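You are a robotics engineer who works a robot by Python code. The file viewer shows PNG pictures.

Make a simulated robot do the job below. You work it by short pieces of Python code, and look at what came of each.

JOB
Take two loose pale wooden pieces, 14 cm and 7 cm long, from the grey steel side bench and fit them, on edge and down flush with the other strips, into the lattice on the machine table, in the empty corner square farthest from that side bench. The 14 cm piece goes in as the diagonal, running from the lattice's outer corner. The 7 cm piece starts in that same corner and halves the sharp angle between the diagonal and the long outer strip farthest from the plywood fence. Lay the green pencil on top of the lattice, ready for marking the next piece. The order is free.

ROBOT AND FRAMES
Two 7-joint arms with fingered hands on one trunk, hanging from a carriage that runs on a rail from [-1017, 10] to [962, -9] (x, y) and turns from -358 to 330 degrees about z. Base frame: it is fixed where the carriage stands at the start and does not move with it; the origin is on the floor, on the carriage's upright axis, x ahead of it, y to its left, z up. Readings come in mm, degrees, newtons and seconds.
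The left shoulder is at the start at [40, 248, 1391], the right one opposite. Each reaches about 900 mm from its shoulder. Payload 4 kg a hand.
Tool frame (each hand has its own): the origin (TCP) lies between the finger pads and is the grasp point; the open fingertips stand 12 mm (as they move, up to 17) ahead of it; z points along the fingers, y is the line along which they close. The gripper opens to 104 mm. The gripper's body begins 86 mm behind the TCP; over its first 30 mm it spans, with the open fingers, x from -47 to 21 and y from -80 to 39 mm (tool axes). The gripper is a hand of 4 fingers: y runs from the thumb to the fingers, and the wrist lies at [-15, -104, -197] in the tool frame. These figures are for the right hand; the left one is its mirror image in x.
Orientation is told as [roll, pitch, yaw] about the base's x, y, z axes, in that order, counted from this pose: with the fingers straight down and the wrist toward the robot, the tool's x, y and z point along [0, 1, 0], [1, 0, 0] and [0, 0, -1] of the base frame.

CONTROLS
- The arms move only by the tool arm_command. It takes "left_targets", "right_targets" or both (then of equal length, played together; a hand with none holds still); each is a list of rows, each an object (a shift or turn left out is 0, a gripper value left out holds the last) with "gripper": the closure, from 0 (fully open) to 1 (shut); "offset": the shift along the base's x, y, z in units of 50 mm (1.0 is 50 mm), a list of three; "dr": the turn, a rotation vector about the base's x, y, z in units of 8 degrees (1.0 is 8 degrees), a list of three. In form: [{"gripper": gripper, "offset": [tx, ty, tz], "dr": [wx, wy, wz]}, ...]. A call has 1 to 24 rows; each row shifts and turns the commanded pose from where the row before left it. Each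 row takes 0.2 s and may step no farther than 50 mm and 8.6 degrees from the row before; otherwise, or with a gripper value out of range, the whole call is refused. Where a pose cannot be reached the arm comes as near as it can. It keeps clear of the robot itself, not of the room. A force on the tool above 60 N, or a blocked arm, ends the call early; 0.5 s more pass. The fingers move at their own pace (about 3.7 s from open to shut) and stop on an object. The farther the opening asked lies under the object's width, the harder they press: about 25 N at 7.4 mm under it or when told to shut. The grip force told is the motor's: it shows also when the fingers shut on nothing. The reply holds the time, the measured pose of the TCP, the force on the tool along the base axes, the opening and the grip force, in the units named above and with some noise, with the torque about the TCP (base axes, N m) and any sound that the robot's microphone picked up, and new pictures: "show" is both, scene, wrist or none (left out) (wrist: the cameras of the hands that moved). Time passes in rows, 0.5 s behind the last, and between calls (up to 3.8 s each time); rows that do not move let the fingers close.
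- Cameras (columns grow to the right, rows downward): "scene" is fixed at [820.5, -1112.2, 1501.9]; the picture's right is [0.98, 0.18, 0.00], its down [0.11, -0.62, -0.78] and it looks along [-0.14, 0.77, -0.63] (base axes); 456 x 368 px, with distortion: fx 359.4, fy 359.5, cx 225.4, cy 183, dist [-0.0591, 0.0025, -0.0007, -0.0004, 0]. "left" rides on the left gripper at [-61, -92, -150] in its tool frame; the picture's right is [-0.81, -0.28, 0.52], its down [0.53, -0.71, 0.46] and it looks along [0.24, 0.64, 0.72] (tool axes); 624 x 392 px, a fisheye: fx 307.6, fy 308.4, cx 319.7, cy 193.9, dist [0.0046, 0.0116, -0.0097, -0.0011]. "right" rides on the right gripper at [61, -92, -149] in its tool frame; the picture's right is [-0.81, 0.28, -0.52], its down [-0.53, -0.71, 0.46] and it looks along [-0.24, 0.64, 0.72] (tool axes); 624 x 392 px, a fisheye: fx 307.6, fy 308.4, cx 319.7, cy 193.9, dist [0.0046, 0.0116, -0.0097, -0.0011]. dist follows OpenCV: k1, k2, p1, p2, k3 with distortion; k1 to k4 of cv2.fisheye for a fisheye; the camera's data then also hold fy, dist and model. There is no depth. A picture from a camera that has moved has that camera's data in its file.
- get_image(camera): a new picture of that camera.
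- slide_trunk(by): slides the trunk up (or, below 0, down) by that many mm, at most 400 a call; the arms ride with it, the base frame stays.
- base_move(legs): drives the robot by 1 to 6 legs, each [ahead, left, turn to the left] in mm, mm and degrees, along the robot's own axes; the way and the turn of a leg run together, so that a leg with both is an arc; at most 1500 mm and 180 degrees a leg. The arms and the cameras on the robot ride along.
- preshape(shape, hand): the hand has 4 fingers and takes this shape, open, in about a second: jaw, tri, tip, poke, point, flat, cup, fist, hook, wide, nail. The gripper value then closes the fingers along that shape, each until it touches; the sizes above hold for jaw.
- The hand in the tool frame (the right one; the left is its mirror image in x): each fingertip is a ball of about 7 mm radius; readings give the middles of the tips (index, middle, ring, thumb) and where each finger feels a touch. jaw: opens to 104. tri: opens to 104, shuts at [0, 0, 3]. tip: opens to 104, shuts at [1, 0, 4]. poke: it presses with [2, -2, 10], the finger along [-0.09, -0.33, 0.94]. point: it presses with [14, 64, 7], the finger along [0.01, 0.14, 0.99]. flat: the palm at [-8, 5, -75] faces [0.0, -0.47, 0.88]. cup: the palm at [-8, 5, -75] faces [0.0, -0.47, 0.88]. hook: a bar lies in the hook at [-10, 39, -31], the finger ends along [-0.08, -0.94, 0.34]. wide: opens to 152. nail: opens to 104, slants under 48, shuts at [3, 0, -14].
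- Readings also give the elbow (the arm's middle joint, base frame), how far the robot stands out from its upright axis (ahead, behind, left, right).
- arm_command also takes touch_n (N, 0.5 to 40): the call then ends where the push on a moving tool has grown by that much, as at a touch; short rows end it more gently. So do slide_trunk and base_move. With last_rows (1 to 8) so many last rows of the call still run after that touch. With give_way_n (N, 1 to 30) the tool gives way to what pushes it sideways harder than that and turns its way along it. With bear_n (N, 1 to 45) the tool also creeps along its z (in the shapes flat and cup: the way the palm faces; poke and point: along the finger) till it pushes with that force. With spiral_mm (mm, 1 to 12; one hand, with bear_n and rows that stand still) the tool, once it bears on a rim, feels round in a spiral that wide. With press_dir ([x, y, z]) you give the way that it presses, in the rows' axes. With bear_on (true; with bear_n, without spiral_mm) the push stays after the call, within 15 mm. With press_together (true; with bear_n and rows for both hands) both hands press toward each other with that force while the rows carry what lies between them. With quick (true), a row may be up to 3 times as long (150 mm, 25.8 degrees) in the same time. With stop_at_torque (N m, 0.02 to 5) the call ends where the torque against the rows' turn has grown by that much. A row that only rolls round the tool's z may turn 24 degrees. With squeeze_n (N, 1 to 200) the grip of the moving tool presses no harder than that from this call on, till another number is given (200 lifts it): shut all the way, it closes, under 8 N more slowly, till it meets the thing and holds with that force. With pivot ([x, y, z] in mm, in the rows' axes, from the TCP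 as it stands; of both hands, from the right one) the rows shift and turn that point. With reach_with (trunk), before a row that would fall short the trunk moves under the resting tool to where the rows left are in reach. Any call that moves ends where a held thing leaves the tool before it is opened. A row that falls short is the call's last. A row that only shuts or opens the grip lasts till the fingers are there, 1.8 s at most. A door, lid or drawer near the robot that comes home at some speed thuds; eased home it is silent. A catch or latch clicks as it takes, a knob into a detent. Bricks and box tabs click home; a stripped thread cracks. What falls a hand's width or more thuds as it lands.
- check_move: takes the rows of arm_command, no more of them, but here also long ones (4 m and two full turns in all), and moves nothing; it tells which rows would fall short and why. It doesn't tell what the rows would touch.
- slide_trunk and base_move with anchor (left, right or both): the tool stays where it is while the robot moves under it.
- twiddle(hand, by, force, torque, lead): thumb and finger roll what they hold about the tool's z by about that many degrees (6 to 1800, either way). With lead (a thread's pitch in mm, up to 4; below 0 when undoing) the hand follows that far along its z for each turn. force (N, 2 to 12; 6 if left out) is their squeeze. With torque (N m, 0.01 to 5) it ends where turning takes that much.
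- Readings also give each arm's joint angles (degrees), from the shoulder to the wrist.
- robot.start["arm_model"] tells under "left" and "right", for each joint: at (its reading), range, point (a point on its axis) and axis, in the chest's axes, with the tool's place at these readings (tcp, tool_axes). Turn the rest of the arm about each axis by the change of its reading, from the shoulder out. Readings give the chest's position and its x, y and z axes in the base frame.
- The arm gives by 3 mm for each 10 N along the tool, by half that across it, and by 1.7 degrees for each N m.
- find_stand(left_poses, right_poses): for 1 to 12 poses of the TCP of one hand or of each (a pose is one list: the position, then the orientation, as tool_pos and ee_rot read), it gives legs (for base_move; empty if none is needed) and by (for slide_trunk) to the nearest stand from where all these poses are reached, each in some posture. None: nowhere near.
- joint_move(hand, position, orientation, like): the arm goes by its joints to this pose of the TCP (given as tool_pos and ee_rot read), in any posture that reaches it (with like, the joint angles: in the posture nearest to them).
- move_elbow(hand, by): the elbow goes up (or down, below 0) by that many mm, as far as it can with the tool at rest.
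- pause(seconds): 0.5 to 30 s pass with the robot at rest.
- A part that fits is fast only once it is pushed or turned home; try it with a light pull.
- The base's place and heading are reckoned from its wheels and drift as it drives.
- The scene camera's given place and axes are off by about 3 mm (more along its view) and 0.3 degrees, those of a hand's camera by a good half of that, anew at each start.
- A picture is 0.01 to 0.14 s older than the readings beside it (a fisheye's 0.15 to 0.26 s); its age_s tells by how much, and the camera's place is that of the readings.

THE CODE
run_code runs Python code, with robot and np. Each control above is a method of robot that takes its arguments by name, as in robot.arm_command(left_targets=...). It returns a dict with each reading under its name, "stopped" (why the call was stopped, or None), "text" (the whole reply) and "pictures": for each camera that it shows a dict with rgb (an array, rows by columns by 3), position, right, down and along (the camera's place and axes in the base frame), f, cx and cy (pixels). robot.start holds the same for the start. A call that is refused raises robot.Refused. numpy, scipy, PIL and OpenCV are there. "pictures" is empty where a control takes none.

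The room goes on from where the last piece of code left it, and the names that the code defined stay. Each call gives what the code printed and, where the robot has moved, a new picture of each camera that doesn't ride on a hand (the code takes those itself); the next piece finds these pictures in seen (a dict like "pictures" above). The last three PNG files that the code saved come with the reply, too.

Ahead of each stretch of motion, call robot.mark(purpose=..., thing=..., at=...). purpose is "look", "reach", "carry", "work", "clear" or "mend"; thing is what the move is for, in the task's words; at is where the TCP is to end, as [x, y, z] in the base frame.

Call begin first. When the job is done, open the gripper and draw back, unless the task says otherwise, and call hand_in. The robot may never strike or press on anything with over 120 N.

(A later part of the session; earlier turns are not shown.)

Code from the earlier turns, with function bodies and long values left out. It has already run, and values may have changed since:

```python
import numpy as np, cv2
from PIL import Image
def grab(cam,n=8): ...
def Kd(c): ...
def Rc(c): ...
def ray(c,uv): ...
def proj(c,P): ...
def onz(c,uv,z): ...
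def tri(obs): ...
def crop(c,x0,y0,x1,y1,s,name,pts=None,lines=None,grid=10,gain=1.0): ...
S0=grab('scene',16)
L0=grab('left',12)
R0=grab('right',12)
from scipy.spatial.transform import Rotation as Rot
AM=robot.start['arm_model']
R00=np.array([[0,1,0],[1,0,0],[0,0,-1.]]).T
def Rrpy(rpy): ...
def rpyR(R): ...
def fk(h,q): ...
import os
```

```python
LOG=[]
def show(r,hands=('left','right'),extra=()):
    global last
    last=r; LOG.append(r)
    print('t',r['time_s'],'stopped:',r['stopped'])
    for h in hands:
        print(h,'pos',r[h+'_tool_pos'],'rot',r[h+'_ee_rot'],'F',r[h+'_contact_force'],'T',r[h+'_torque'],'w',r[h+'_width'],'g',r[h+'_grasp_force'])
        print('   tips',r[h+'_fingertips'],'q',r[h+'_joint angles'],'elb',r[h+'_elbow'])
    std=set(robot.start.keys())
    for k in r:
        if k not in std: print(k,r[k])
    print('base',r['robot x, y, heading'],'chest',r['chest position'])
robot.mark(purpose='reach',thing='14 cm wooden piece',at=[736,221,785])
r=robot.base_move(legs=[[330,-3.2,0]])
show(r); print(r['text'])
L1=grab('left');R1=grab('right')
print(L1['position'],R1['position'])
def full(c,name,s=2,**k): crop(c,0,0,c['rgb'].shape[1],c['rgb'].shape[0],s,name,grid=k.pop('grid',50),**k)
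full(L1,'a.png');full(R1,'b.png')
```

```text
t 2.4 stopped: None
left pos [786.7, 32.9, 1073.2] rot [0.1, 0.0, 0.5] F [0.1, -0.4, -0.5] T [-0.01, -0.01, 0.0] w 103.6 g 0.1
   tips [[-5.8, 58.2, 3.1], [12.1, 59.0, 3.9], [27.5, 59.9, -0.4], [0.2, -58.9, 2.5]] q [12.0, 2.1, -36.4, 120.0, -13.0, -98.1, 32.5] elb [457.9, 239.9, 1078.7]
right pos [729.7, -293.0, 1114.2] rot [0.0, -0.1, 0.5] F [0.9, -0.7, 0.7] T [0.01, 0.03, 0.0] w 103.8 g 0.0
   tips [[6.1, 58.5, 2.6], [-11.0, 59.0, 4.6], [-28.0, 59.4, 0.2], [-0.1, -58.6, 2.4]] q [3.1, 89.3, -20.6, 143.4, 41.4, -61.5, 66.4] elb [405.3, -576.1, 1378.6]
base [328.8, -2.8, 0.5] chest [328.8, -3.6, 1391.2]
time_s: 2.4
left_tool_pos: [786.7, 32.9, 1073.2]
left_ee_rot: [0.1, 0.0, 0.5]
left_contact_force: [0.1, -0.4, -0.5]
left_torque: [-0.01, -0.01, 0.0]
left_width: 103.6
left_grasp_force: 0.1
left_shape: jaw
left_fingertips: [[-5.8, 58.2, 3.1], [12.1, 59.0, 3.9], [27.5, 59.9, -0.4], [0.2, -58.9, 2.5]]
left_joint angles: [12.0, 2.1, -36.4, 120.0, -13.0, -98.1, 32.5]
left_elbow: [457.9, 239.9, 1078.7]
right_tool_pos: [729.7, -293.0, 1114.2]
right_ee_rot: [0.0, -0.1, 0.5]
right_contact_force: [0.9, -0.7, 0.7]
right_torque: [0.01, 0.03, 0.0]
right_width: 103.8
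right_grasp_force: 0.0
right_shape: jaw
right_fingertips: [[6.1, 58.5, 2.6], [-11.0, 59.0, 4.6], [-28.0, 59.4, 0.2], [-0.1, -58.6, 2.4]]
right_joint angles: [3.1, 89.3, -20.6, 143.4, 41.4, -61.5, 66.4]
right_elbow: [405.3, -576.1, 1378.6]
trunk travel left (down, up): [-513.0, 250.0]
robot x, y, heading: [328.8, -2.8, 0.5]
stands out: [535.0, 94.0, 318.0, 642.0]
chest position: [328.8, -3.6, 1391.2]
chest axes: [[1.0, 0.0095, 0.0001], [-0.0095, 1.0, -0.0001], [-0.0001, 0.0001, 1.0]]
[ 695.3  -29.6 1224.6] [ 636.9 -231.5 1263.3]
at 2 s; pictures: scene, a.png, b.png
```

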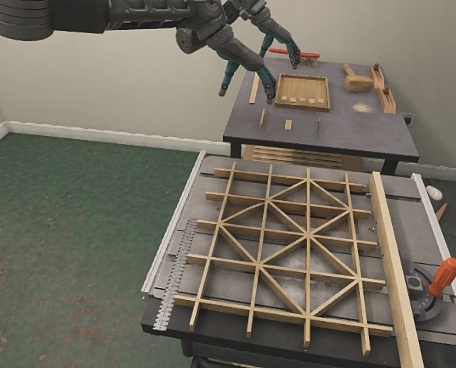

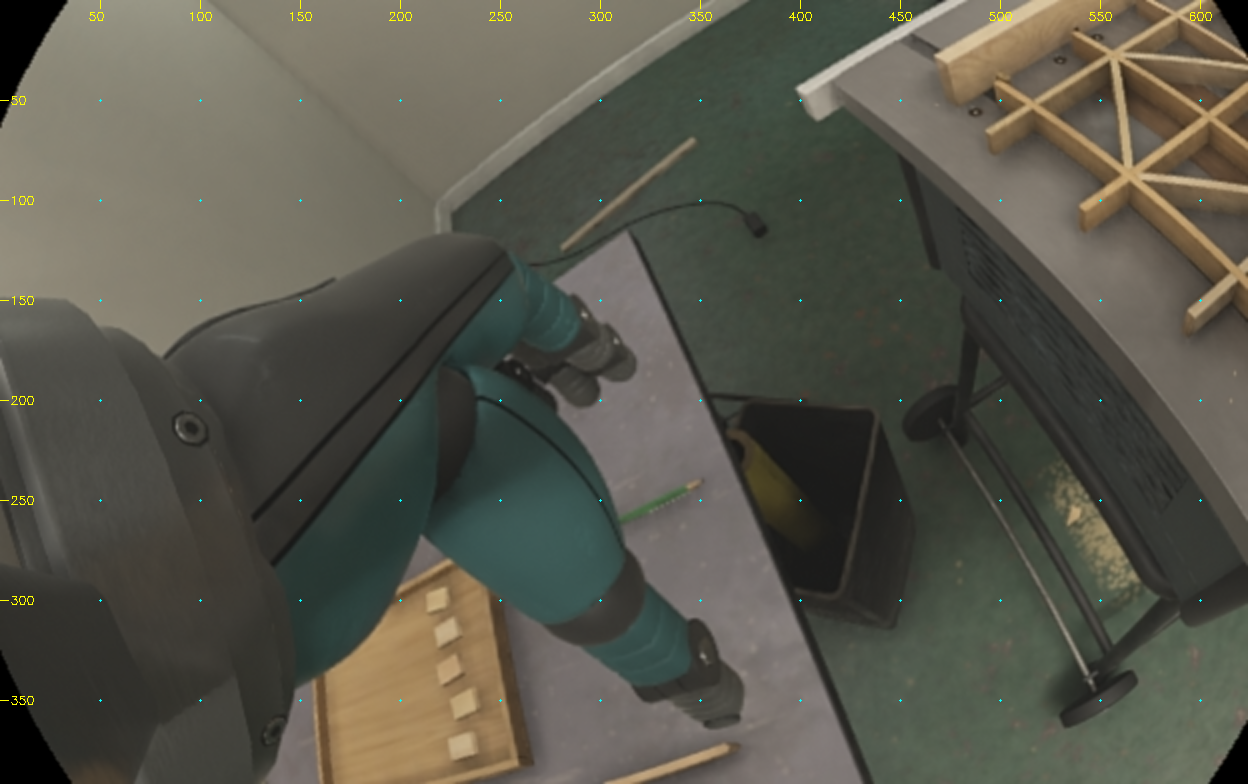

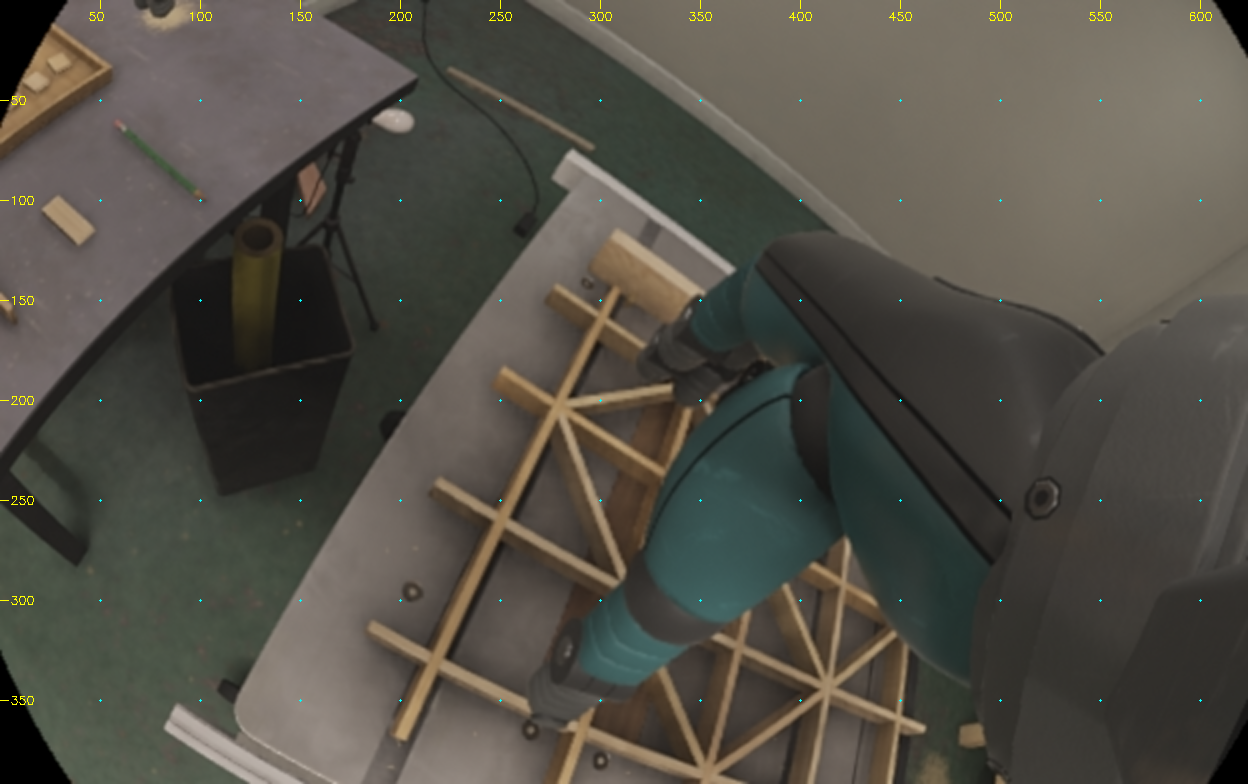

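```python
def Rz(a): return Rot.from_euler('z',a,degrees=True).as_matrix()
CH=np.array([329.0,-3.3,1391.0]); HD=0.53
CMD={h:[CH+Rz(HD)@np.array(AM[h]['tcp']),Rz(HD)@R00] for h in ['left','right']}
GR={'left':0.,'right':0.}
def path(h,wps,n=None,step=35,rstep=6.5,g=None,ease=True,smooth=0):
    # wps: list of (pos,R); returns poses sampled with ease-in/out
    P=[CMD[h][0]]+[np.array(w[0],float) for w in wps]; Rs=[CMD[h][1]]
    for w in wps: Rs.append(Rs[-1] if w[1] is None else w[1])
    c=[max(np.linalg.norm(P[i+1]-P[i])/step,np.degrees(Rot.from_matrix(Rs[i+1]@Rs[i].T).magnitude())/rstep,1e-6) for i in range(len(wps))]
    C=np.r_[0,np.cumsum(c)]
    if n is None: n=int(np.ceil(C[-1]))+(1 if ease and C[-1]>1 else 0)
    w=np.ones(n)
    if ease and n>=3: w[0]=w[-1]=0.5
    s=np.cumsum(w)/w.sum()*C[-1]; out=[]
    for x in s:
        i=min(np.searchsorted(C,x-1e-9)-1,len(c)-1); i=max(i,0); a=(x-C[i])/c[i]
        out.append([P[i]+a*(P[i+1]-P[i]),Rot.from_rotvec(a*Rot.from_matrix(Rs[i+1]@Rs[i].T).as_rotvec()).as_matrix()@Rs[i]])
    for _ in range(smooth):
        Q=[P[0]]+[o[0] for o in out]
        for i in range(n-1): out[i][0]=0.25*Q[i]+0.5*Q[i+1]+0.25*Q[i+2]
    return out
def rows(h,poses,g=None):
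    p,R=CMD[h]; o=[]
    for i,(q,S) in enumerate(poses):
        d={'offset':((q-p)/50).tolist(),'dr':(np.degrees(Rot.from_matrix(S@R.T).as_rotvec())/8).tolist()}
        if g is not None:
            gi=g[min(i,len(g)-1)] if isinstance(g,(list,np.ndarray)) else g
            if gi is not None: d['gripper']=float(gi)
        o.append(d); p,R=q,S
    return o
def go(left=None,right=None,gl=None,gr=None,check=False,quiet=False,**kw):
    a={}
    if left is not None: a['left_targets']=rows('left',left,gl)
    if right is not None: a['right_targets']=rows('right',right,gr)
    if check:
        r=robot.check_move(**a); print(r['text']); return r
    r=robot.arm_command(**a,**kw)
    for h,ps in (('left',left),('right',right)):
        if ps is None: continue
        if r['stopped'] is None and 'bear_n' not in kw and 'give_way_n' not in kw: CMD[h]=[ps[-1][0].copy(),ps[-1][1].copy()]
        else: CMD[h]=[np.array(r[h+'_tool_pos']),Rrpy(r[h+'_ee_rot'])]
    hs=[h for h,ps in (('left',left),('right',right)) if ps is not None]
    show(r,hs)
    for h in hs:
        p,R=fkw(h,r); print(h,'cmd',CMD[h][0],rpyR(CMD[h][1]),'fk',p,rpyR(R))
    return r
def fkw(h,r):
    p,R,_=fk(h,r[h+'_joint angles']); c=CH.copy()
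    if abs(r['chest position'][2]-c[2])>2: c[2]=r['chest position'][2]
    return c+Rz(HD)@p,Rz(HD)@R
def gw(w): return 1-w/104.
pl=path('left',[([736,250,1074],Rrpy([0,0,0]))],n=10)
pr=path('right',[([835,0,1114],Rrpy([0,0,0]))],n=10)
go(pl,pr,check=True)
```

```text
every row is in reach
left fingertips at the last pose, as now bent (base frame): [[794.0, 244.0, 1071.0], [795.0, 261.0, 1070.0], [796.0, 278.0, 1074.0], [677.0, 250.0, 1072.0]]
right fingertips at the last pose, as now bent (base frame): [[893.0, 6.0, 1111.0], [894.0, -11.0, 1110.0], [894.0, -28.0, 1114.0], [776.0, 0.0, 1112.0]]
at 2 s; pictures: scene
```

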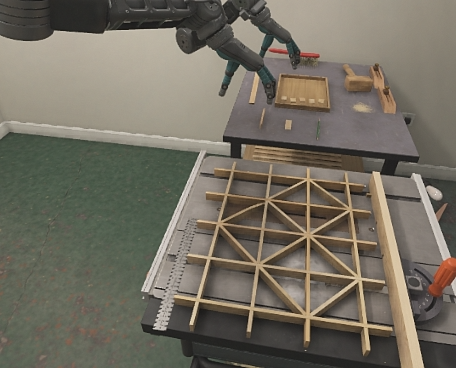

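```python
robot.mark(purpose='reach',thing='14 cm wooden piece',at=[736,221,785])
r=robot.preshape(shape='tri',hand='left'); show(r,['left'])
r=robot.preshape(shape='nail',hand='right'); show(r,['right'])
pl=path('left',[([736,230,1074],Rrpy([0,0,0]))],n=10)
pr=path('right',[([830,-20,1124],Rrpy([0,0,0]))],n=10)
r=go(pl,pr,gl=gw(40),gr=gw(40))
L2=grab('left');R2=grab('right')
full(L2,'a.png');full(R2,'b.png')
```

```text
t 3.3 stopped: None
left pos [787.1, 33.1, 1073.1] rot [0.1, 0.0, 0.6] F [-0.5, 0.0, 0.5] T [0.02, -0.02, -0.01] w 102.2 g 0.0
   tips [[-8.2, 58.7, 3.0], [8.8, 58.4, 3.8], [25.3, -7.1, -52.0], [0.2, -58.9, 2.5]] q [12.0, 2.2, -36.4, 120.0, -13.0, -98.1, 32.5] elb [455.9, 239.1, 1079.4]
base [329.3, -2.8, 0.5] chest [329.2, -3.5, 1391.2]
t 4.2 stopped: None
right pos [730.1, -292.9, 1114.1] rot [0.0, -0.1, 0.5] F [-0.2, 0.3, 0.7] T [0.03, -0.03, 0.01] w 103.4 g 0.1
   tips [[1.8, 57.4, 2.4], [-9.6, -3.1, -45.5], [-26.0, -7.1, -50.5], [-0.1, -58.6, 2.4]] q [3.1, 89.3, -20.6, 143.4, 41.3, -61.5, 66.5] elb [405.2, -577.9, 1379.8]
base [329.3, -2.8, 0.5] chest [329.2, -3.5, 1391.2]
t 6.7 stopped: None
left pos [736.3, 231.2, 1076.1] rot [0.0, -0.1, 0.0] F [0.2, 0.8, -0.1] T [0.03, 0.0, -0.03] w 39.6 g 0.0
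   tips [[-9.2, 27.0, 3.8], [9.2, 26.5, 3.6], [24.9, -6.4, -54.3], [0.0, -28.0, 3.0]] q [-6.4, 30.7, -9.6, 140.0, 14.8, -90.0, 28.5] elb [368.0, 404.3, 1107.9]
right pos [831.7, -21.8, 1124.5] rot [0.0, 0.3, 0.0] F [0.5, -1.0, 0.3] T [-0.01, 0.05, -0.06] w 40.9 g 0.1
   tips [[1.4, 26.8, -14.0], [-8.6, -4.0, -46.4], [-25.6, -6.9, -54.4], [1.1, -27.4, -15.0]] q [42.7, 18.5, -53.8, 113.7, 15.8, -102.0, 58.1] elb [597.6, -328.5, 1170.4]
left joints allow a turn about the tool's z of [240.0, -70.0]
right joints allow a turn about the tool's z of [20.0, -230.0]
base [329.3, -2.8, 0.5] chest [329.3, -3.6, 1391.0]
left cmd [ 736.  230. 1074.] [0. 0. 0.] fk [ 736.05  230.83 1075.32] [-0.01 -0.04  0.02]
right cmd [ 830.  -20. 1124.] [0. 0. 0.] fk [ 830.57  -21.08 1123.42] [-0.09  0.26 -0.04]
at 7 s; pictures: scene, a.png, b.png
```

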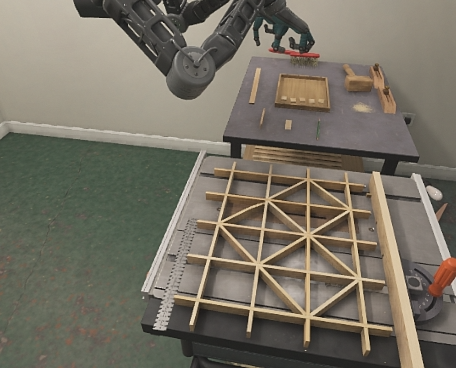

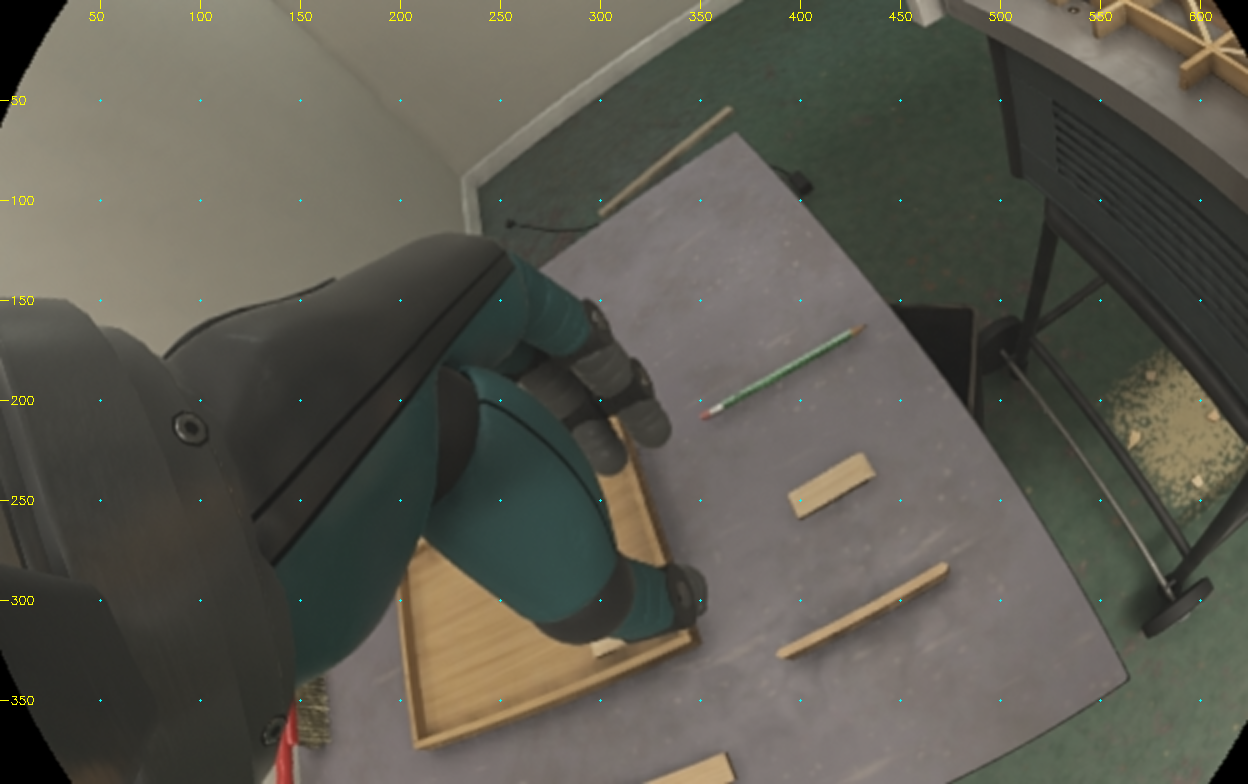

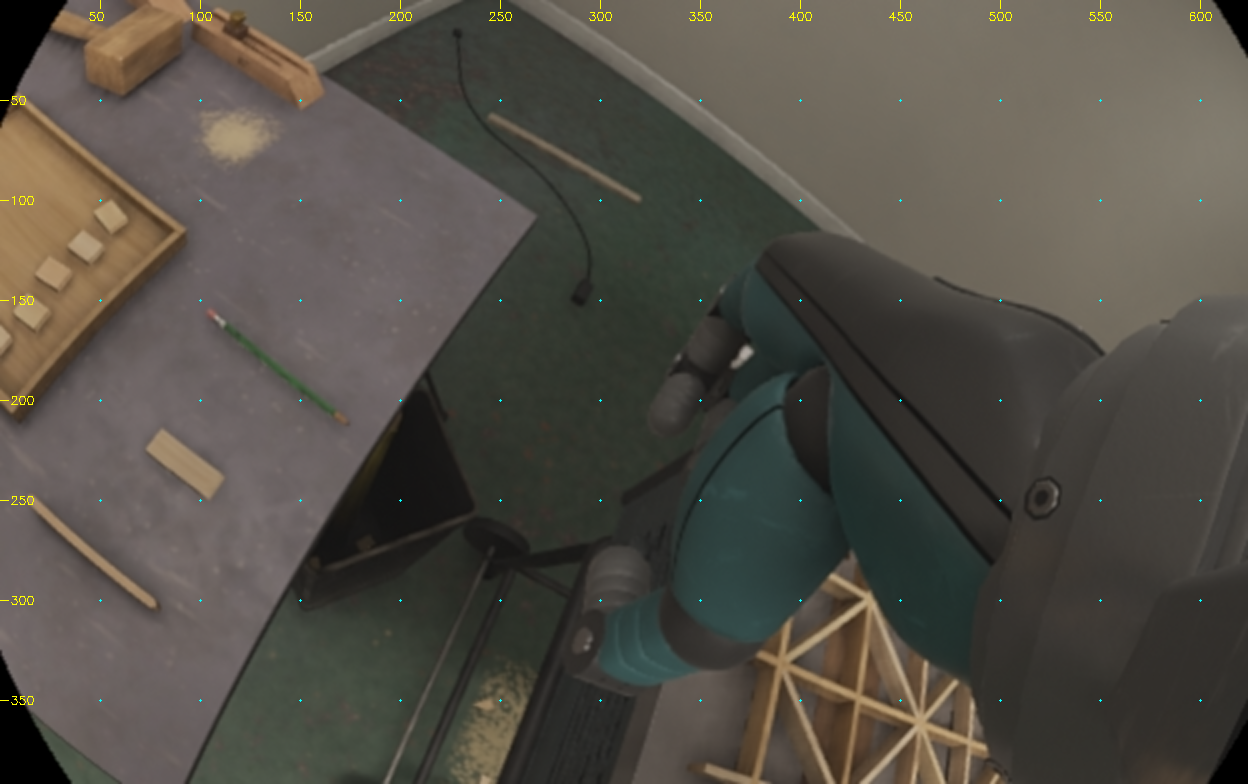

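```python
r=robot.slide_trunk(by=-180); show(r)
dz=-180
CH[2]+=dz
for h in CMD: CMD[h][0][2]+=dz
for h in CMD: print(h,CMD[h][0],fkw(h,r)[0])
L3=grab('left',12);R3=grab('right',12); r3=r
full(L3,'a.png');full(R3,'b.png')
```

```text
t 9.5 stopped: None
left pos [737.3, 230.0, 895.3] rot [0.0, 0.0, 0.1] F [0.1, 0.2, 0.2] T [-0.01, -0.03, 0.03] w 39.6 g 0.0
   tips [[-9.2, 27.0, 3.8], [9.2, 26.5, 3.6], [24.9, -6.4, -54.3], [0.0, -28.0, 3.0]] q [-6.1, 31.1, -10.1, 140.0, 14.9, -90.0, 29.1] elb [365.7, 410.3, 930.5]
right pos [831.1, -21.3, 944.9] rot [0.1, 0.2, 0.1] F [0.8, 0.1, -0.4] T [0.0, -0.02, 0.01] w 40.9 g 0.1
   tips [[1.4, 26.8, -14.0], [-8.6, -4.0, -46.4], [-25.6, -6.9, -54.4], [1.1, -27.4, -15.0]] q [42.8, 18.7, -54.0, 113.9, 15.9, -101.8, 58.3] elb [599.0, -332.5, 994.3]
base [329.3, -2.8, 0.5] chest [330.6, -3.7, 1212.0]
left [736. 230. 894.] [736.09 229.03 895.51]
right [830. -20. 944.] [830.17 -20.74 943.69]
at 10 s; pictures: scene, a.png, b.png
```

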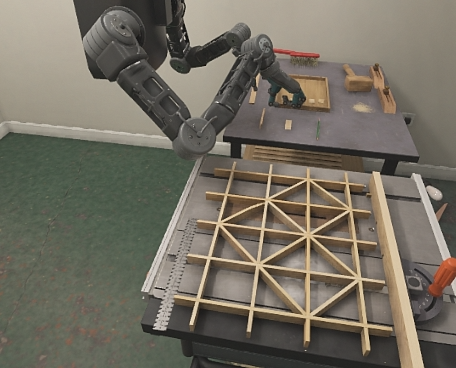

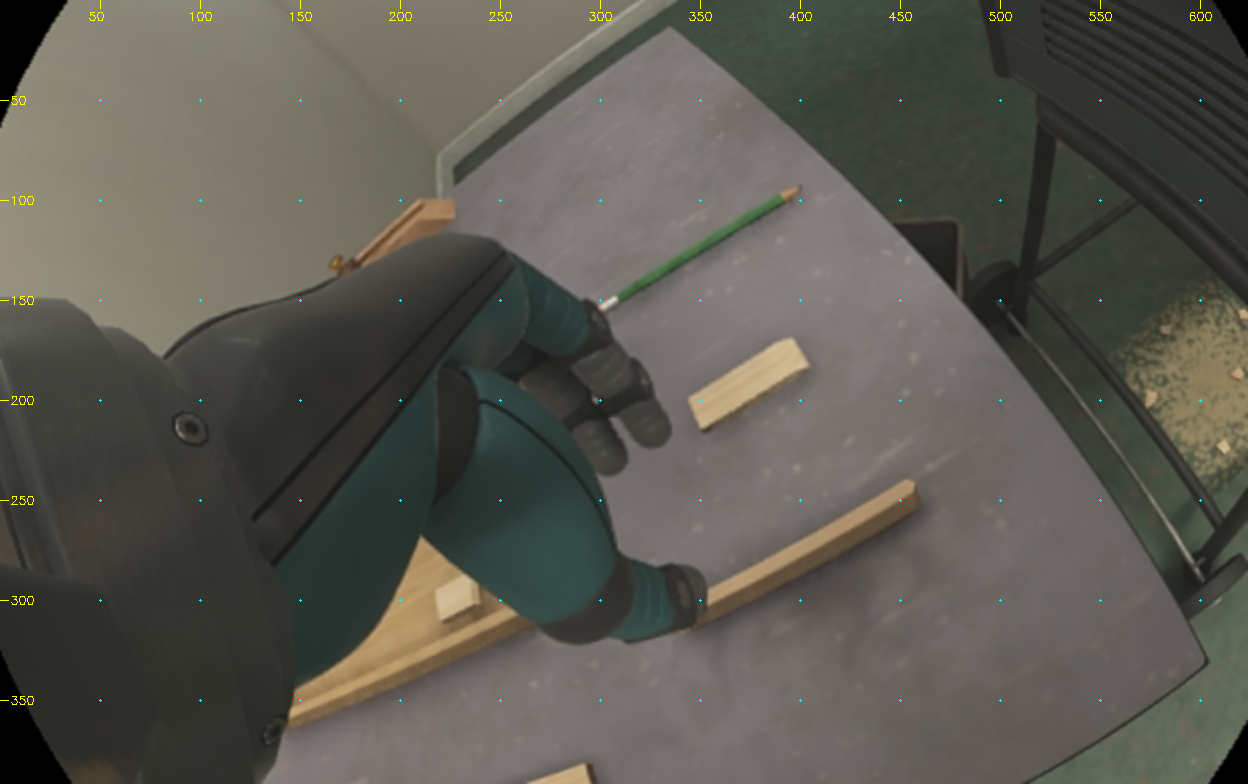

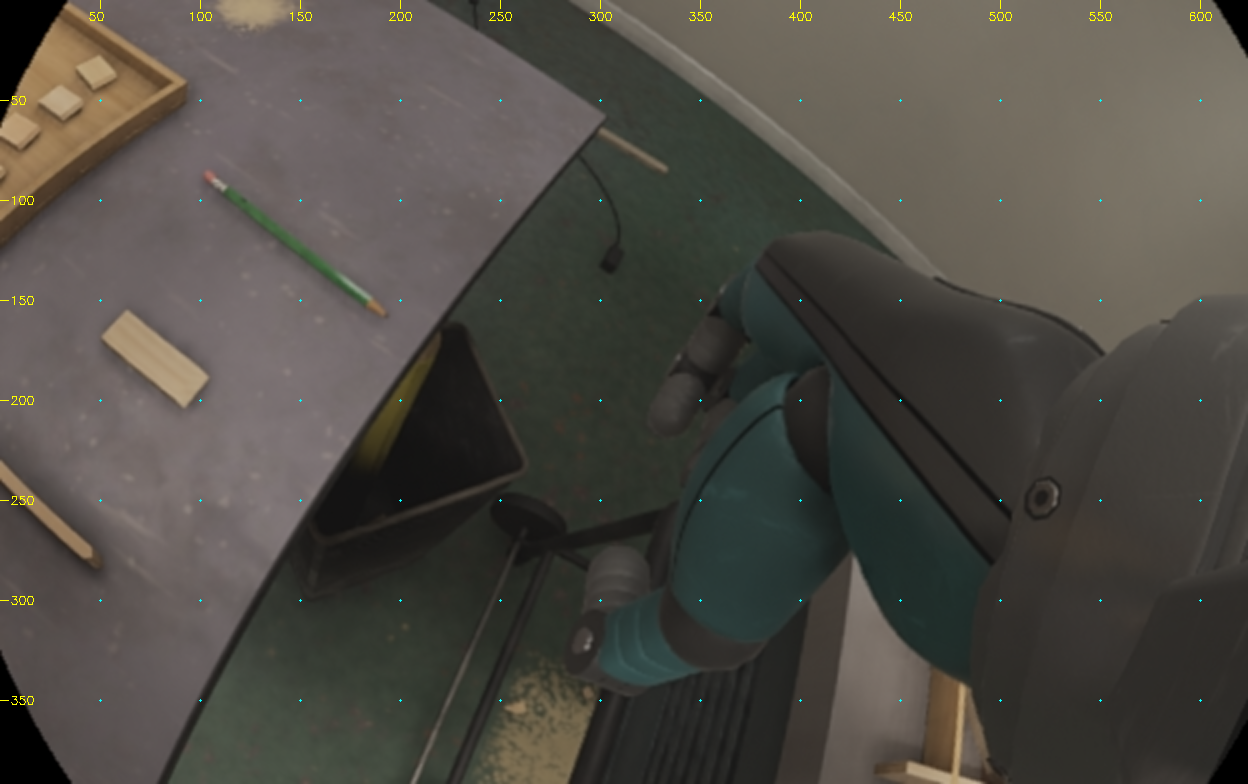

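```python
def stack(names,out,axis=1):
    ims=[np.array(Image.open(n)) for n in names]
    if axis==1:
        H=max(i.shape[0] for i in ims); ims=[np.pad(i,((0,H-i.shape[0]),(0,6),(0,0))) for i in ims]
    else:
        W=max(i.shape[1] for i in ims); ims=[np.pad(i,((0,6),(0,W-i.shape[1]),(0,0))) for i in ims]
    Image.fromarray(np.concatenate(ims,axis)).save(out)
crop(L3,335,160,415,222,14,'a.png')
crop(L3,415,230,470,275,12,'t1.png'); crop(R3,10,245,65,292,12,'t2.png'); stack(['t1.png','t2.png'],'t5.png')
crop(R3,45,150,110,210,10,'t3.png'); crop(L2,380,220,480,335,6,'t4.png'); stack(['t3.png','t4.png'],'t6.png')
stack(['t5.png','t6.png'],'b.png',0)
crop(L3,335,160,415,222,14,'a.png')
crop(R2,5,205,120,312,10,'c.png')
```

```text
at 10 s; pictures: b.png, a.png, c.png
```

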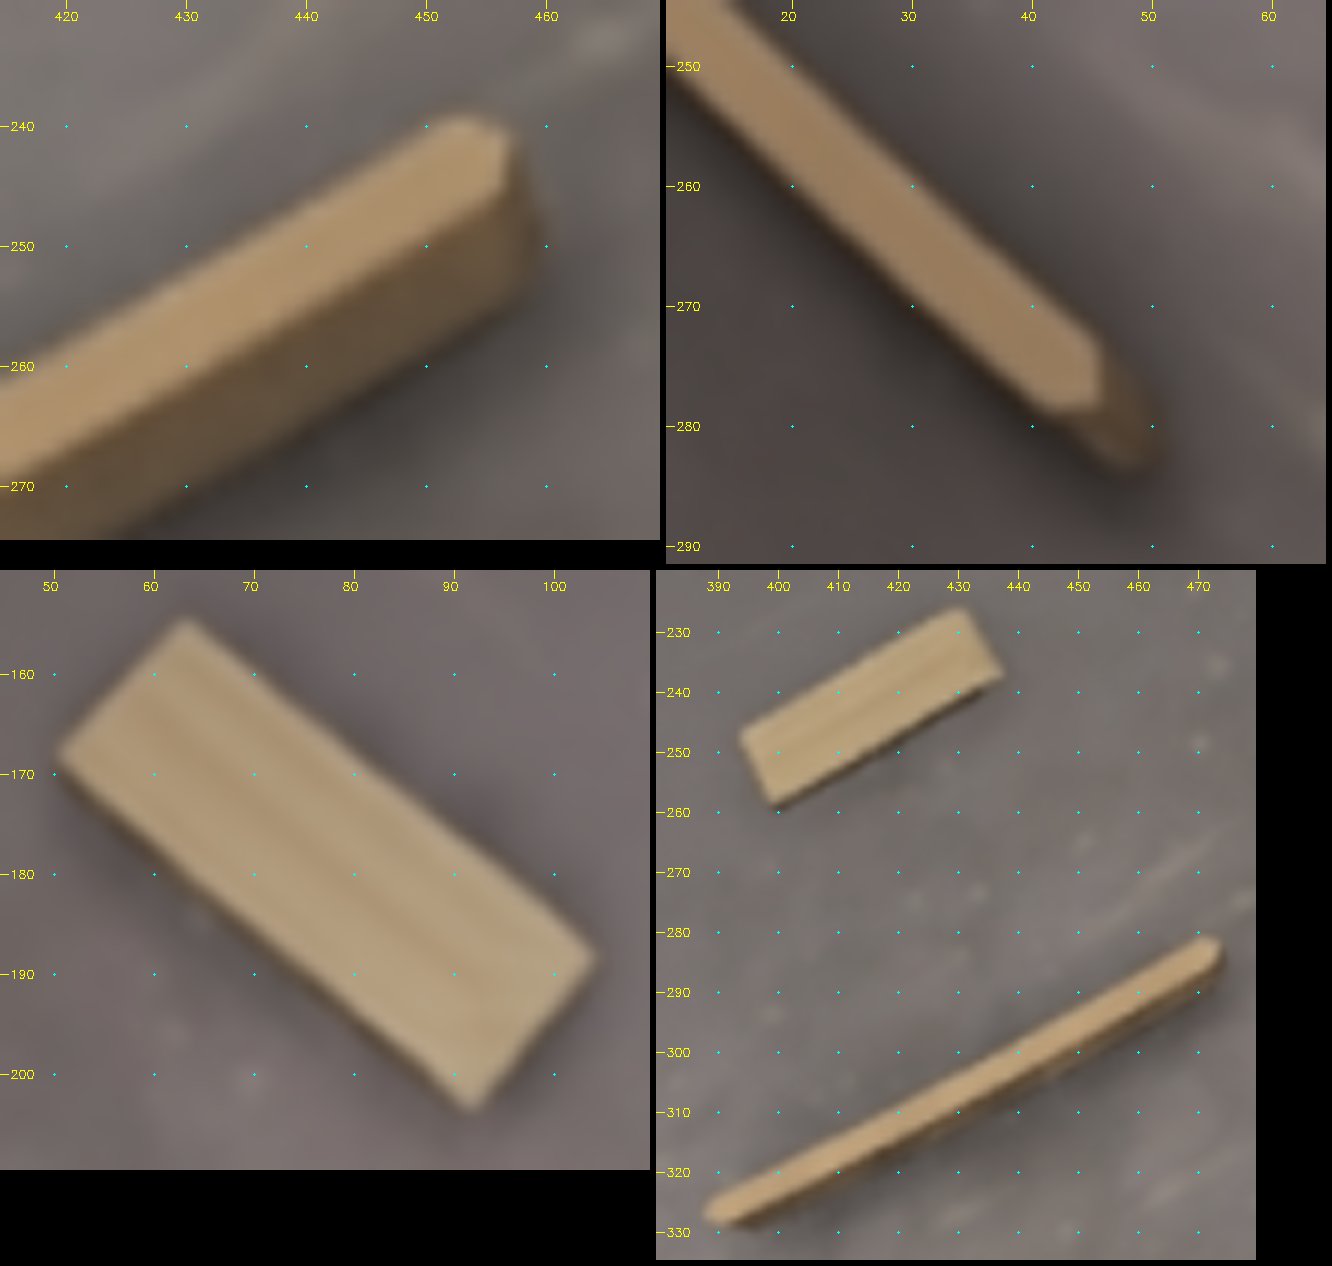

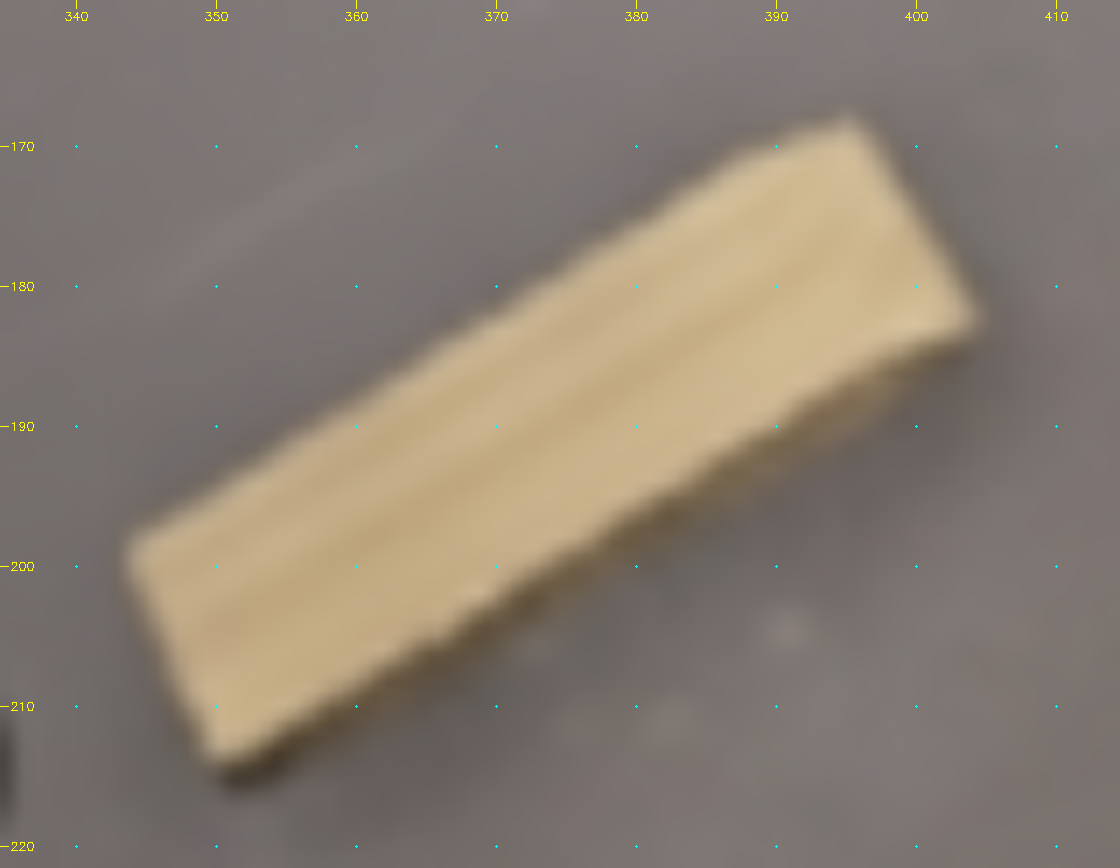

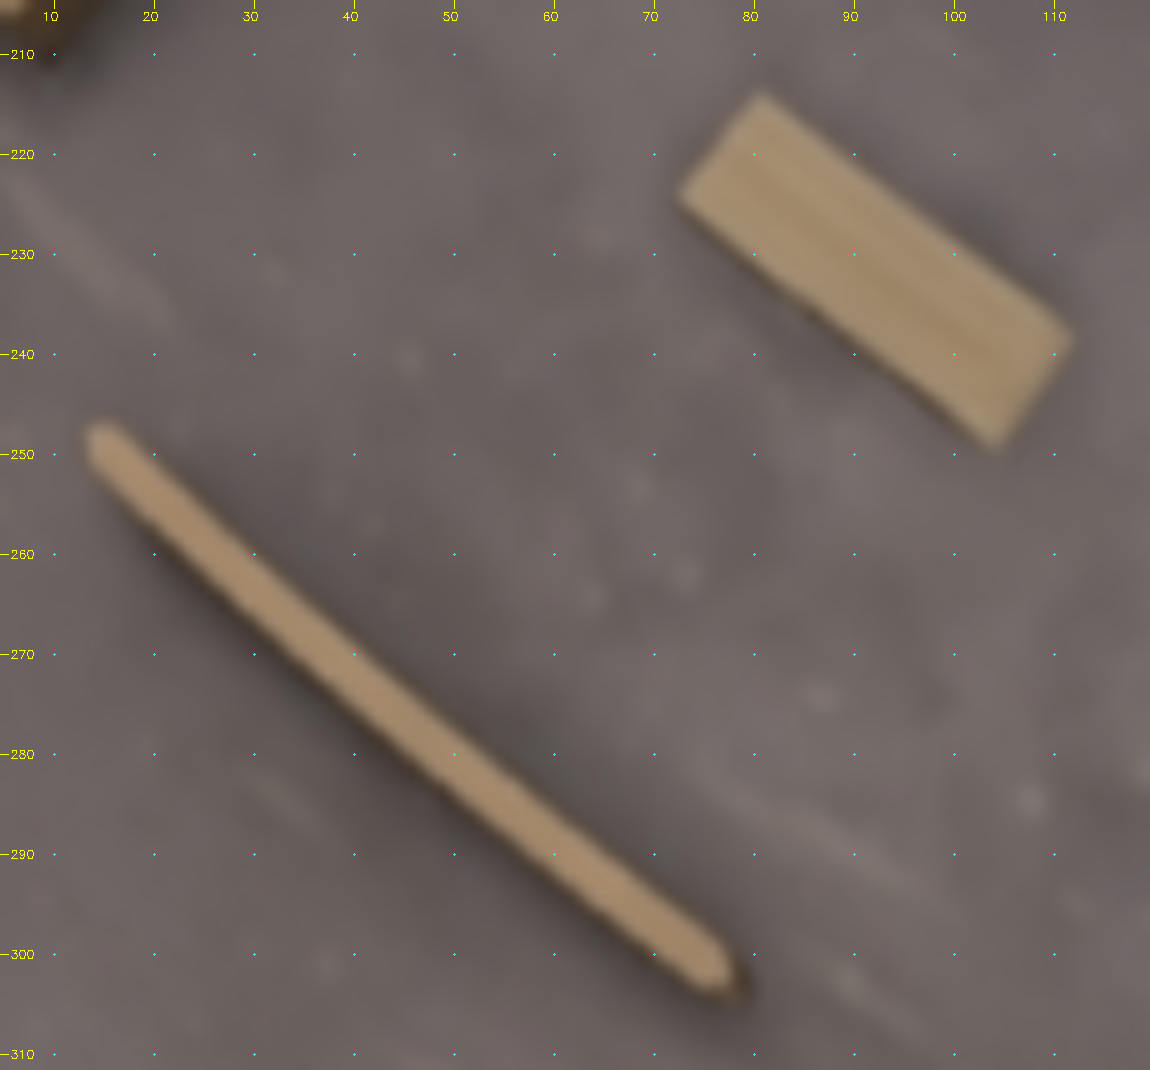

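```python
obs={'long near top':[(L2,(473.8,281.4)),(L3,(457,240.3)),(R2,(77.7,303.2)),(R3,(45.7,278.3))],
'long far top':[(L2,(387.3,327.5)),(R2,(13.1,247.1))],
's NR':[(L2,(431,225.5)),(L3,(395.6,167.6)),(R2,(112.2,238.4)),(R3,(104.5,188.3))],
's NL':[(L2,(438,237.3)),(L3,(405,183)),(R2,(104.1,250)),(R3,(91.8,204.2))],
's FR':[(L2,(393.2,247)),(L3,(343.2,198.4)),(R2,(80.6,213.4)),(R3,(63.2,154))],
's FL':[(L2,(399,259.3)),(L3,(349.6,214.8)),(R2,(72,224.3)),(R3,(50,168.2))],
'pen tip':[(L2,(432,162.5)),(L3,(401,92.5)),(R2,(174,211.5)),(R3,(193.5,158))],
'pen end':[(L2,(350,208)),(R2,(103,154.5)),(R3,(102,86))]}
for n,o in obs.items(): print(n,tri(o)); 
from scipy.ndimage import map_coordinates, gaussian_filter1d
def edge_meas(c,A,B,n=12,rng=2.5,sign=0,chan=None,m0=0.1,m1=0.9,minamp=2.0):
    # returns image points on the strongest edge near the projected segment A-B. sign: +1 if brighter to the left of A->B in picture
    im=c['rgb']@(np.array([1,0.6,-0.6]) if chan is None else np.array(chan))
    ts=np.linspace(m0,m1,n); P=A+(B-A)*ts[:,None]
    uv=np.atleast_2d(proj(c,P)); d=np.atleast_2d(proj(c,P+(B-A)*1e-3))-uv; d/=np.linalg.norm(d,axis=1)[:,None]; nn=np.c_[d[:,1],-d[:,0]]
    s=np.arange(-rng-1,rng+1.01,0.1); out=[]
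    for u,dd,k in zip(uv,d,nn):
        if not(4<u[0]<im.shape[1]-5 and 4<u[1]<im.shape[0]-5): continue
        pr=np.mean([map_coordinates(im,[(u[1]+j*dd[1]+s*k[1]),(u[0]+j*dd[0]+s*k[0])],order=1) for j in (-1,-.5,0,.5,1)],0)
        g=gaussian_filter1d(pr,4,order=1)*10; g=np.abs(g) if sign==0 else g*sign
        g2=g.copy(); g2[np.abs(s)>rng]=-1e9; i=np.argmax(g2)
        if g[i]<minamp or abs(s[i])>rng-0.15: continue
        w=np.clip(g-0.5*g[i],0,None)*(np.abs(s-s[i])<1.5); out.append(u+k*(w@s)/w.sum())
    return np.array(out).reshape(-1,2)
def edge_res(c,A,B,rays_cam):
    v=rays_cam@Rc(c); n=np.cross(A-c['position'],B-c['position']); n/=np.linalg.norm(n); return (v@n)*c['f']
def camrays(c,uv): return np.atleast_2d(ray(c,uv))@Rc(c).T
def pert(c,x,local=False):
    o=dict(c); R=Rc(c); t=np.array(x[:3]); w=np.radians(x[3:6])
    if local: t=t@R; w=w@R
    R=R@Rot.from_rotvec(w).as_matrix().T; o['position']=c['position']+t; o['right'],o['down'],o['along']=R; return o
def inside_sign(c,A,B,Cin):
    M=(A+B)/2; u=proj(c,M); d=proj(c,M+(B-A)*1e-3)-u; e=(B-A)/np.linalg.norm(B-A); w=Cin-M; w=w-e*(w@e); k=proj(c,M+w*1e-2)-u
    return 1 if (np.array([d[1],-d[0]])@k)>0 else -1
for c,r_,h in [(L0,robot.start,'left'),(L1,LOG[0],'left'),(L2,LOG[3],'left'),(L3,r3,'left'),(R0,robot.start,'right'),(R1,LOG[0],'right'),(R2,LOG[3],'right'),(R3,r3,'right')]:
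    R=Rrpy(r_[h+'_ee_rot']); print(h,(c['position']-r_[h+'_tool_pos'])@R, np.round(Rc(c)@R,4).tolist())
```

```text
long near top (array([742.27, 154.09, 791.17]), [array([0.7 , 0.09]), array([-0.86,  0.51]), array([0.48, 0.94]), array([-0.33, -1.99])])
long far top (array([744.98, 294.47, 789.89]), [array([-0.19, -0.08]), array([0.03, 0.2 ])])
s NR (array([860.52, 167.06, 771.9 ]), [array([0.73, 0.22]), array([-1.31,  0.72]), array([0.46, 1.33]), array([ 0.4 , -2.14])])
s NL (array([836.96, 167.33, 770.89]), [array([0.58, 0.35]), array([-1.35,  0.48]), array([0.61, 1.46]), array([ 0.23, -2.13])])
s FR (array([862.32, 236.95, 773.43]), [array([0.88, 0.01]), array([-1.3,  1.3]), array([0.49, 1.25]), array([ 0.55, -2.33])])
s FL (array([838.97, 237.86, 771.99]), [array([0.67, 0.06]), array([-1.09,  1.16]), array([0.62, 1.29]), array([ 0.3 , -2.33])])
pen tip (array([962.04, 105.28, 771.85]), [array([1.3 , 0.29]), array([-2.13,  1.02]), array([0.44, 1.63]), array([ 0.91, -2.39])])
pen end (array([976.12, 279.44, 769.66]), [array([0.23, 1.49]), array([0.66, 0.99]), array([ 0.87, -2.49])])
left [ -63.4   -91.44 -149.06] [[-0.8101, -0.2762, 0.5172], [0.5332, -0.7138, 0.454], [0.2438, 0.6436, 0.7255]]
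left [ -61.44  -91.94 -151.51] [[-0.8127, -0.2729, 0.5148], [0.5297, -0.7142, 0.4575], [0.2428, 0.6445, 0.725]]
left [ -61.1   -91.34 -149.26] [[-0.8099, -0.2751, 0.5181], [0.5328, -0.7144, 0.4536], [0.2454, 0.6434, 0.7251]]
left [ -61.84  -92.01 -150.7 ] [[-0.8101, -0.2758, 0.5174], [0.5339, -0.7115, 0.4567], [0.2422, 0.6462, 0.7237]]
right [  62.    -90.81 -149.79] [[-0.8089, 0.2782, -0.518], [-0.5359, -0.7113, 0.4548], [-0.2419, 0.6455, 0.7244]]
right [  62.31  -92.   -149.26] [[-0.8106, 0.2773, -0.5158], [-0.5331, -0.7138, 0.4541], [-0.2422, 0.6431, 0.7265]]
right [  62.3   -93.08 -148.41] [[-0.8091, 0.274, -0.5199], [-0.5341, -0.712, 0.4559], [-0.2453, 0.6465, 0.7224]]
right [  62.52  -93.51 -147.77] [[-0.8095, 0.2728, -0.52], [-0.5334, -0.7118, 0.4569], [-0.2455, 0.6472, 0.7217]]
at 10 s; pictures: none, as the robot has not moved
```

```python
def orth(R):
    u,s,vt=np.linalg.svd(np.array(R,float)); return u@vt
CT={'left':(np.array([-61.5,-91.9,-149.7]),orth([[-0.810,-0.2753,0.5177],[0.5333,-0.7128,0.4553],[0.2437,0.645,0.7243]])),
    'right':(np.array([61.5,-91.9,-149.3]),orth([[-0.810,0.2753,-0.5177],[-0.5333,-0.7128,0.4553],[-0.2437,0.645,0.7243]]))}
def campose(c,h,p,R):
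    o=dict(c); o['position']=p+R@CT[h][0]; o['right'],o['down'],o['along']=CT[h][1]@R.T; o['tp']=np.array(p); o['tR']=R; return o
def fkc(h,r,ch,hd):
    p,R,_=fk(h,r[h+'_joint angles']); return np.array(ch)+Rz(hd)@p,Rz(hd)@R
L2f=campose(L2,'left',*fkc('left',LOG[3],[329.2,-3.5,1391],HD));R2f=campose(R2,'right',*fkc('right',LOG[3],[329.2,-3.5,1391],HD))
L3f=campose(L3,'left',*fkc('left',r3,[329.2,-3.5,1211],HD));R3f=campose(R3,'right',*fkc('right',r3,[329.2,-3.5,1211],HD))
mp={id(L2):L2f,id(R2):R2f,id(L3):L3f,id(R3):R3f}
for a,b in [(L2,L2f),(L3,L3f),(R2,R2f),(R3,R3f)]: print(a['position']-b['position'],np.degrees(Rot.from_matrix(Rc(a).T@Rc(b)).as_rotvec()))
for n,o in obs.items(): print(n,tri([(mp[id(c)],u) for c,u in o]))
print('left only')
for n,o in obs.items():
    if len(o)==4: print(n,tri([(mp[id(c)],u) for c,u in o[:2]]),tri([(mp[id(c)],u) for c,u in o[2:]]))
print(r3['chest axes'],LOG[3]['chest axes'],r3['trunk travel left (down, up)'])
# finger tips in the picture
def circ(c,P,rad):
    v=P-c['position']; v/=np.linalg.norm(v); a=np.cross(v,[0.1,0.2,1]); a/=np.linalg.norm(a); b=np.cross(v,a)
    t=np.linspace(0,2*np.pi,40); return proj(c,P+rad*(np.cos(t)[:,None]*a+np.sin(t)[:,None]*b))
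def tipl(c,r,h): return [circ(c,c['tp']+c['tR']@np.array(t),7) for t in r[h+'_fingertips']]
crop(L3f,270,170,380,340,6,'t1.png',lines=tipl(L3f,r3,'left'));crop(R3f,270,170,380,340,6,'t2.png',lines=tipl(R3f,r3,'right'),gain=1.5);stack(['t1.png','t2.png'],'a.png')
```

```text
[0.44 0.98 0.25] [0.07 0.04 0.06]
[1.12 0.41 0.76] [ 0.03 -0.04  0.05]
[-0.2  -0.01  0.35] [-0.02 -0.09  0.02]
[-0.61  0.43 -0.06] [-0.01 -0.09 -0.05]
long near top (array([741.73, 153.46, 791.23]), [array([0.23, 0.66]), array([-1.44, -0.52]), array([0.88, 1.26]), array([-0.46, -1.32])])
long far top (array([744.19, 291.8 , 794.45]), [array([-0.46, -0.19]), array([0.06, 0.49])])
s NR (array([859.86, 166.33, 771.93]), [array([0.34, 0.79]), array([-1.84, -0.1 ]), array([0.84, 1.6 ]), array([ 0.33, -1.55])])
s NL (array([836.32, 166.62, 770.94]), [array([0.18, 0.91]), array([-1.89, -0.38]), array([0.98, 1.74]), array([ 0.14, -1.52])])
s FR (array([861.68, 236.14, 773.44]), [array([0.5 , 0.55]), array([-1.8 ,  0.51]), array([0.83, 1.53]), array([ 0.5 , -1.81])])
s FL (array([838.35, 237.05, 772.03]), [array([0.28, 0.6 ]), array([-1.6 ,  0.34]), array([0.96, 1.59]), array([ 0.24, -1.79])])
pen tip (array([961.11, 104.56, 772.03]), [array([0.97, 0.86]), array([-2.62,  0.33]), array([0.79, 1.86]), array([ 0.91, -1.87])])
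pen end (array([973.61, 277.02, 773.  ]), [array([0.1 , 1.56]), array([0.86, 1.25]), array([ 0.78, -2.72])])
left only
long near top (array([745.57, 152.35, 778.31]), [array([ 0.3 , -0.13]), array([-0.48,  0.22])]) (array([741.93, 161.38, 766.89]), [array([-0.23,  0.38]), array([ 0.37, -0.57])])
s NR (array([866.14, 165.31, 761.96]), [array([ 0.4 , -0.24]), array([-0.56,  0.35])]) (array([867.58, 175.49, 746.32]), [array([ 0.08, -0.01]), array([-0.11,  0.02])])
s NL (array([842.96, 165.53, 758.84]), [array([ 0.28, -0.17]), array([-0.39,  0.25])]) (array([843.5 , 177.04, 741.71]), [array([ 0.05, -0.02]), array([-0.07,  0.02])])
s FR (array([867.39, 236.88, 764.94]), [array([ 0.38, -0.39]), array([-0.53,  0.55])]) (array([867.88, 247.64, 752.15]), [array([-0.16,  0.06]), array([ 0.23, -0.08])])
s FL (array([843.22, 237.76, 763.81]), [array([ 0.22, -0.25]), array([-0.32,  0.35])]) (array([843.73, 249.34, 749.24]), [array([-0.14,  0.07]), array([ 0.2 , -0.09])])
pen tip (array([969.69, 101.56, 762.98]), [array([ 1.12, -0.46]), array([-1.45,  0.65])]) (array([974.44, 109.82, 747.58]), [array([0.53, 0.19]), array([-0.71, -0.28])])
[[1.0, 0.0095, 0.0], [-0.0095, 1.0, 0.0], [0.0, 0.0, 1.0]] [[1.0, 0.0094, 0.0], [-0.0094, 1.0, -0.0001], [0.0, 0.0001, 1.0]] [-333.0, 430.0]
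at 10 s; pictures: t1.png, t2.png, a.png
```

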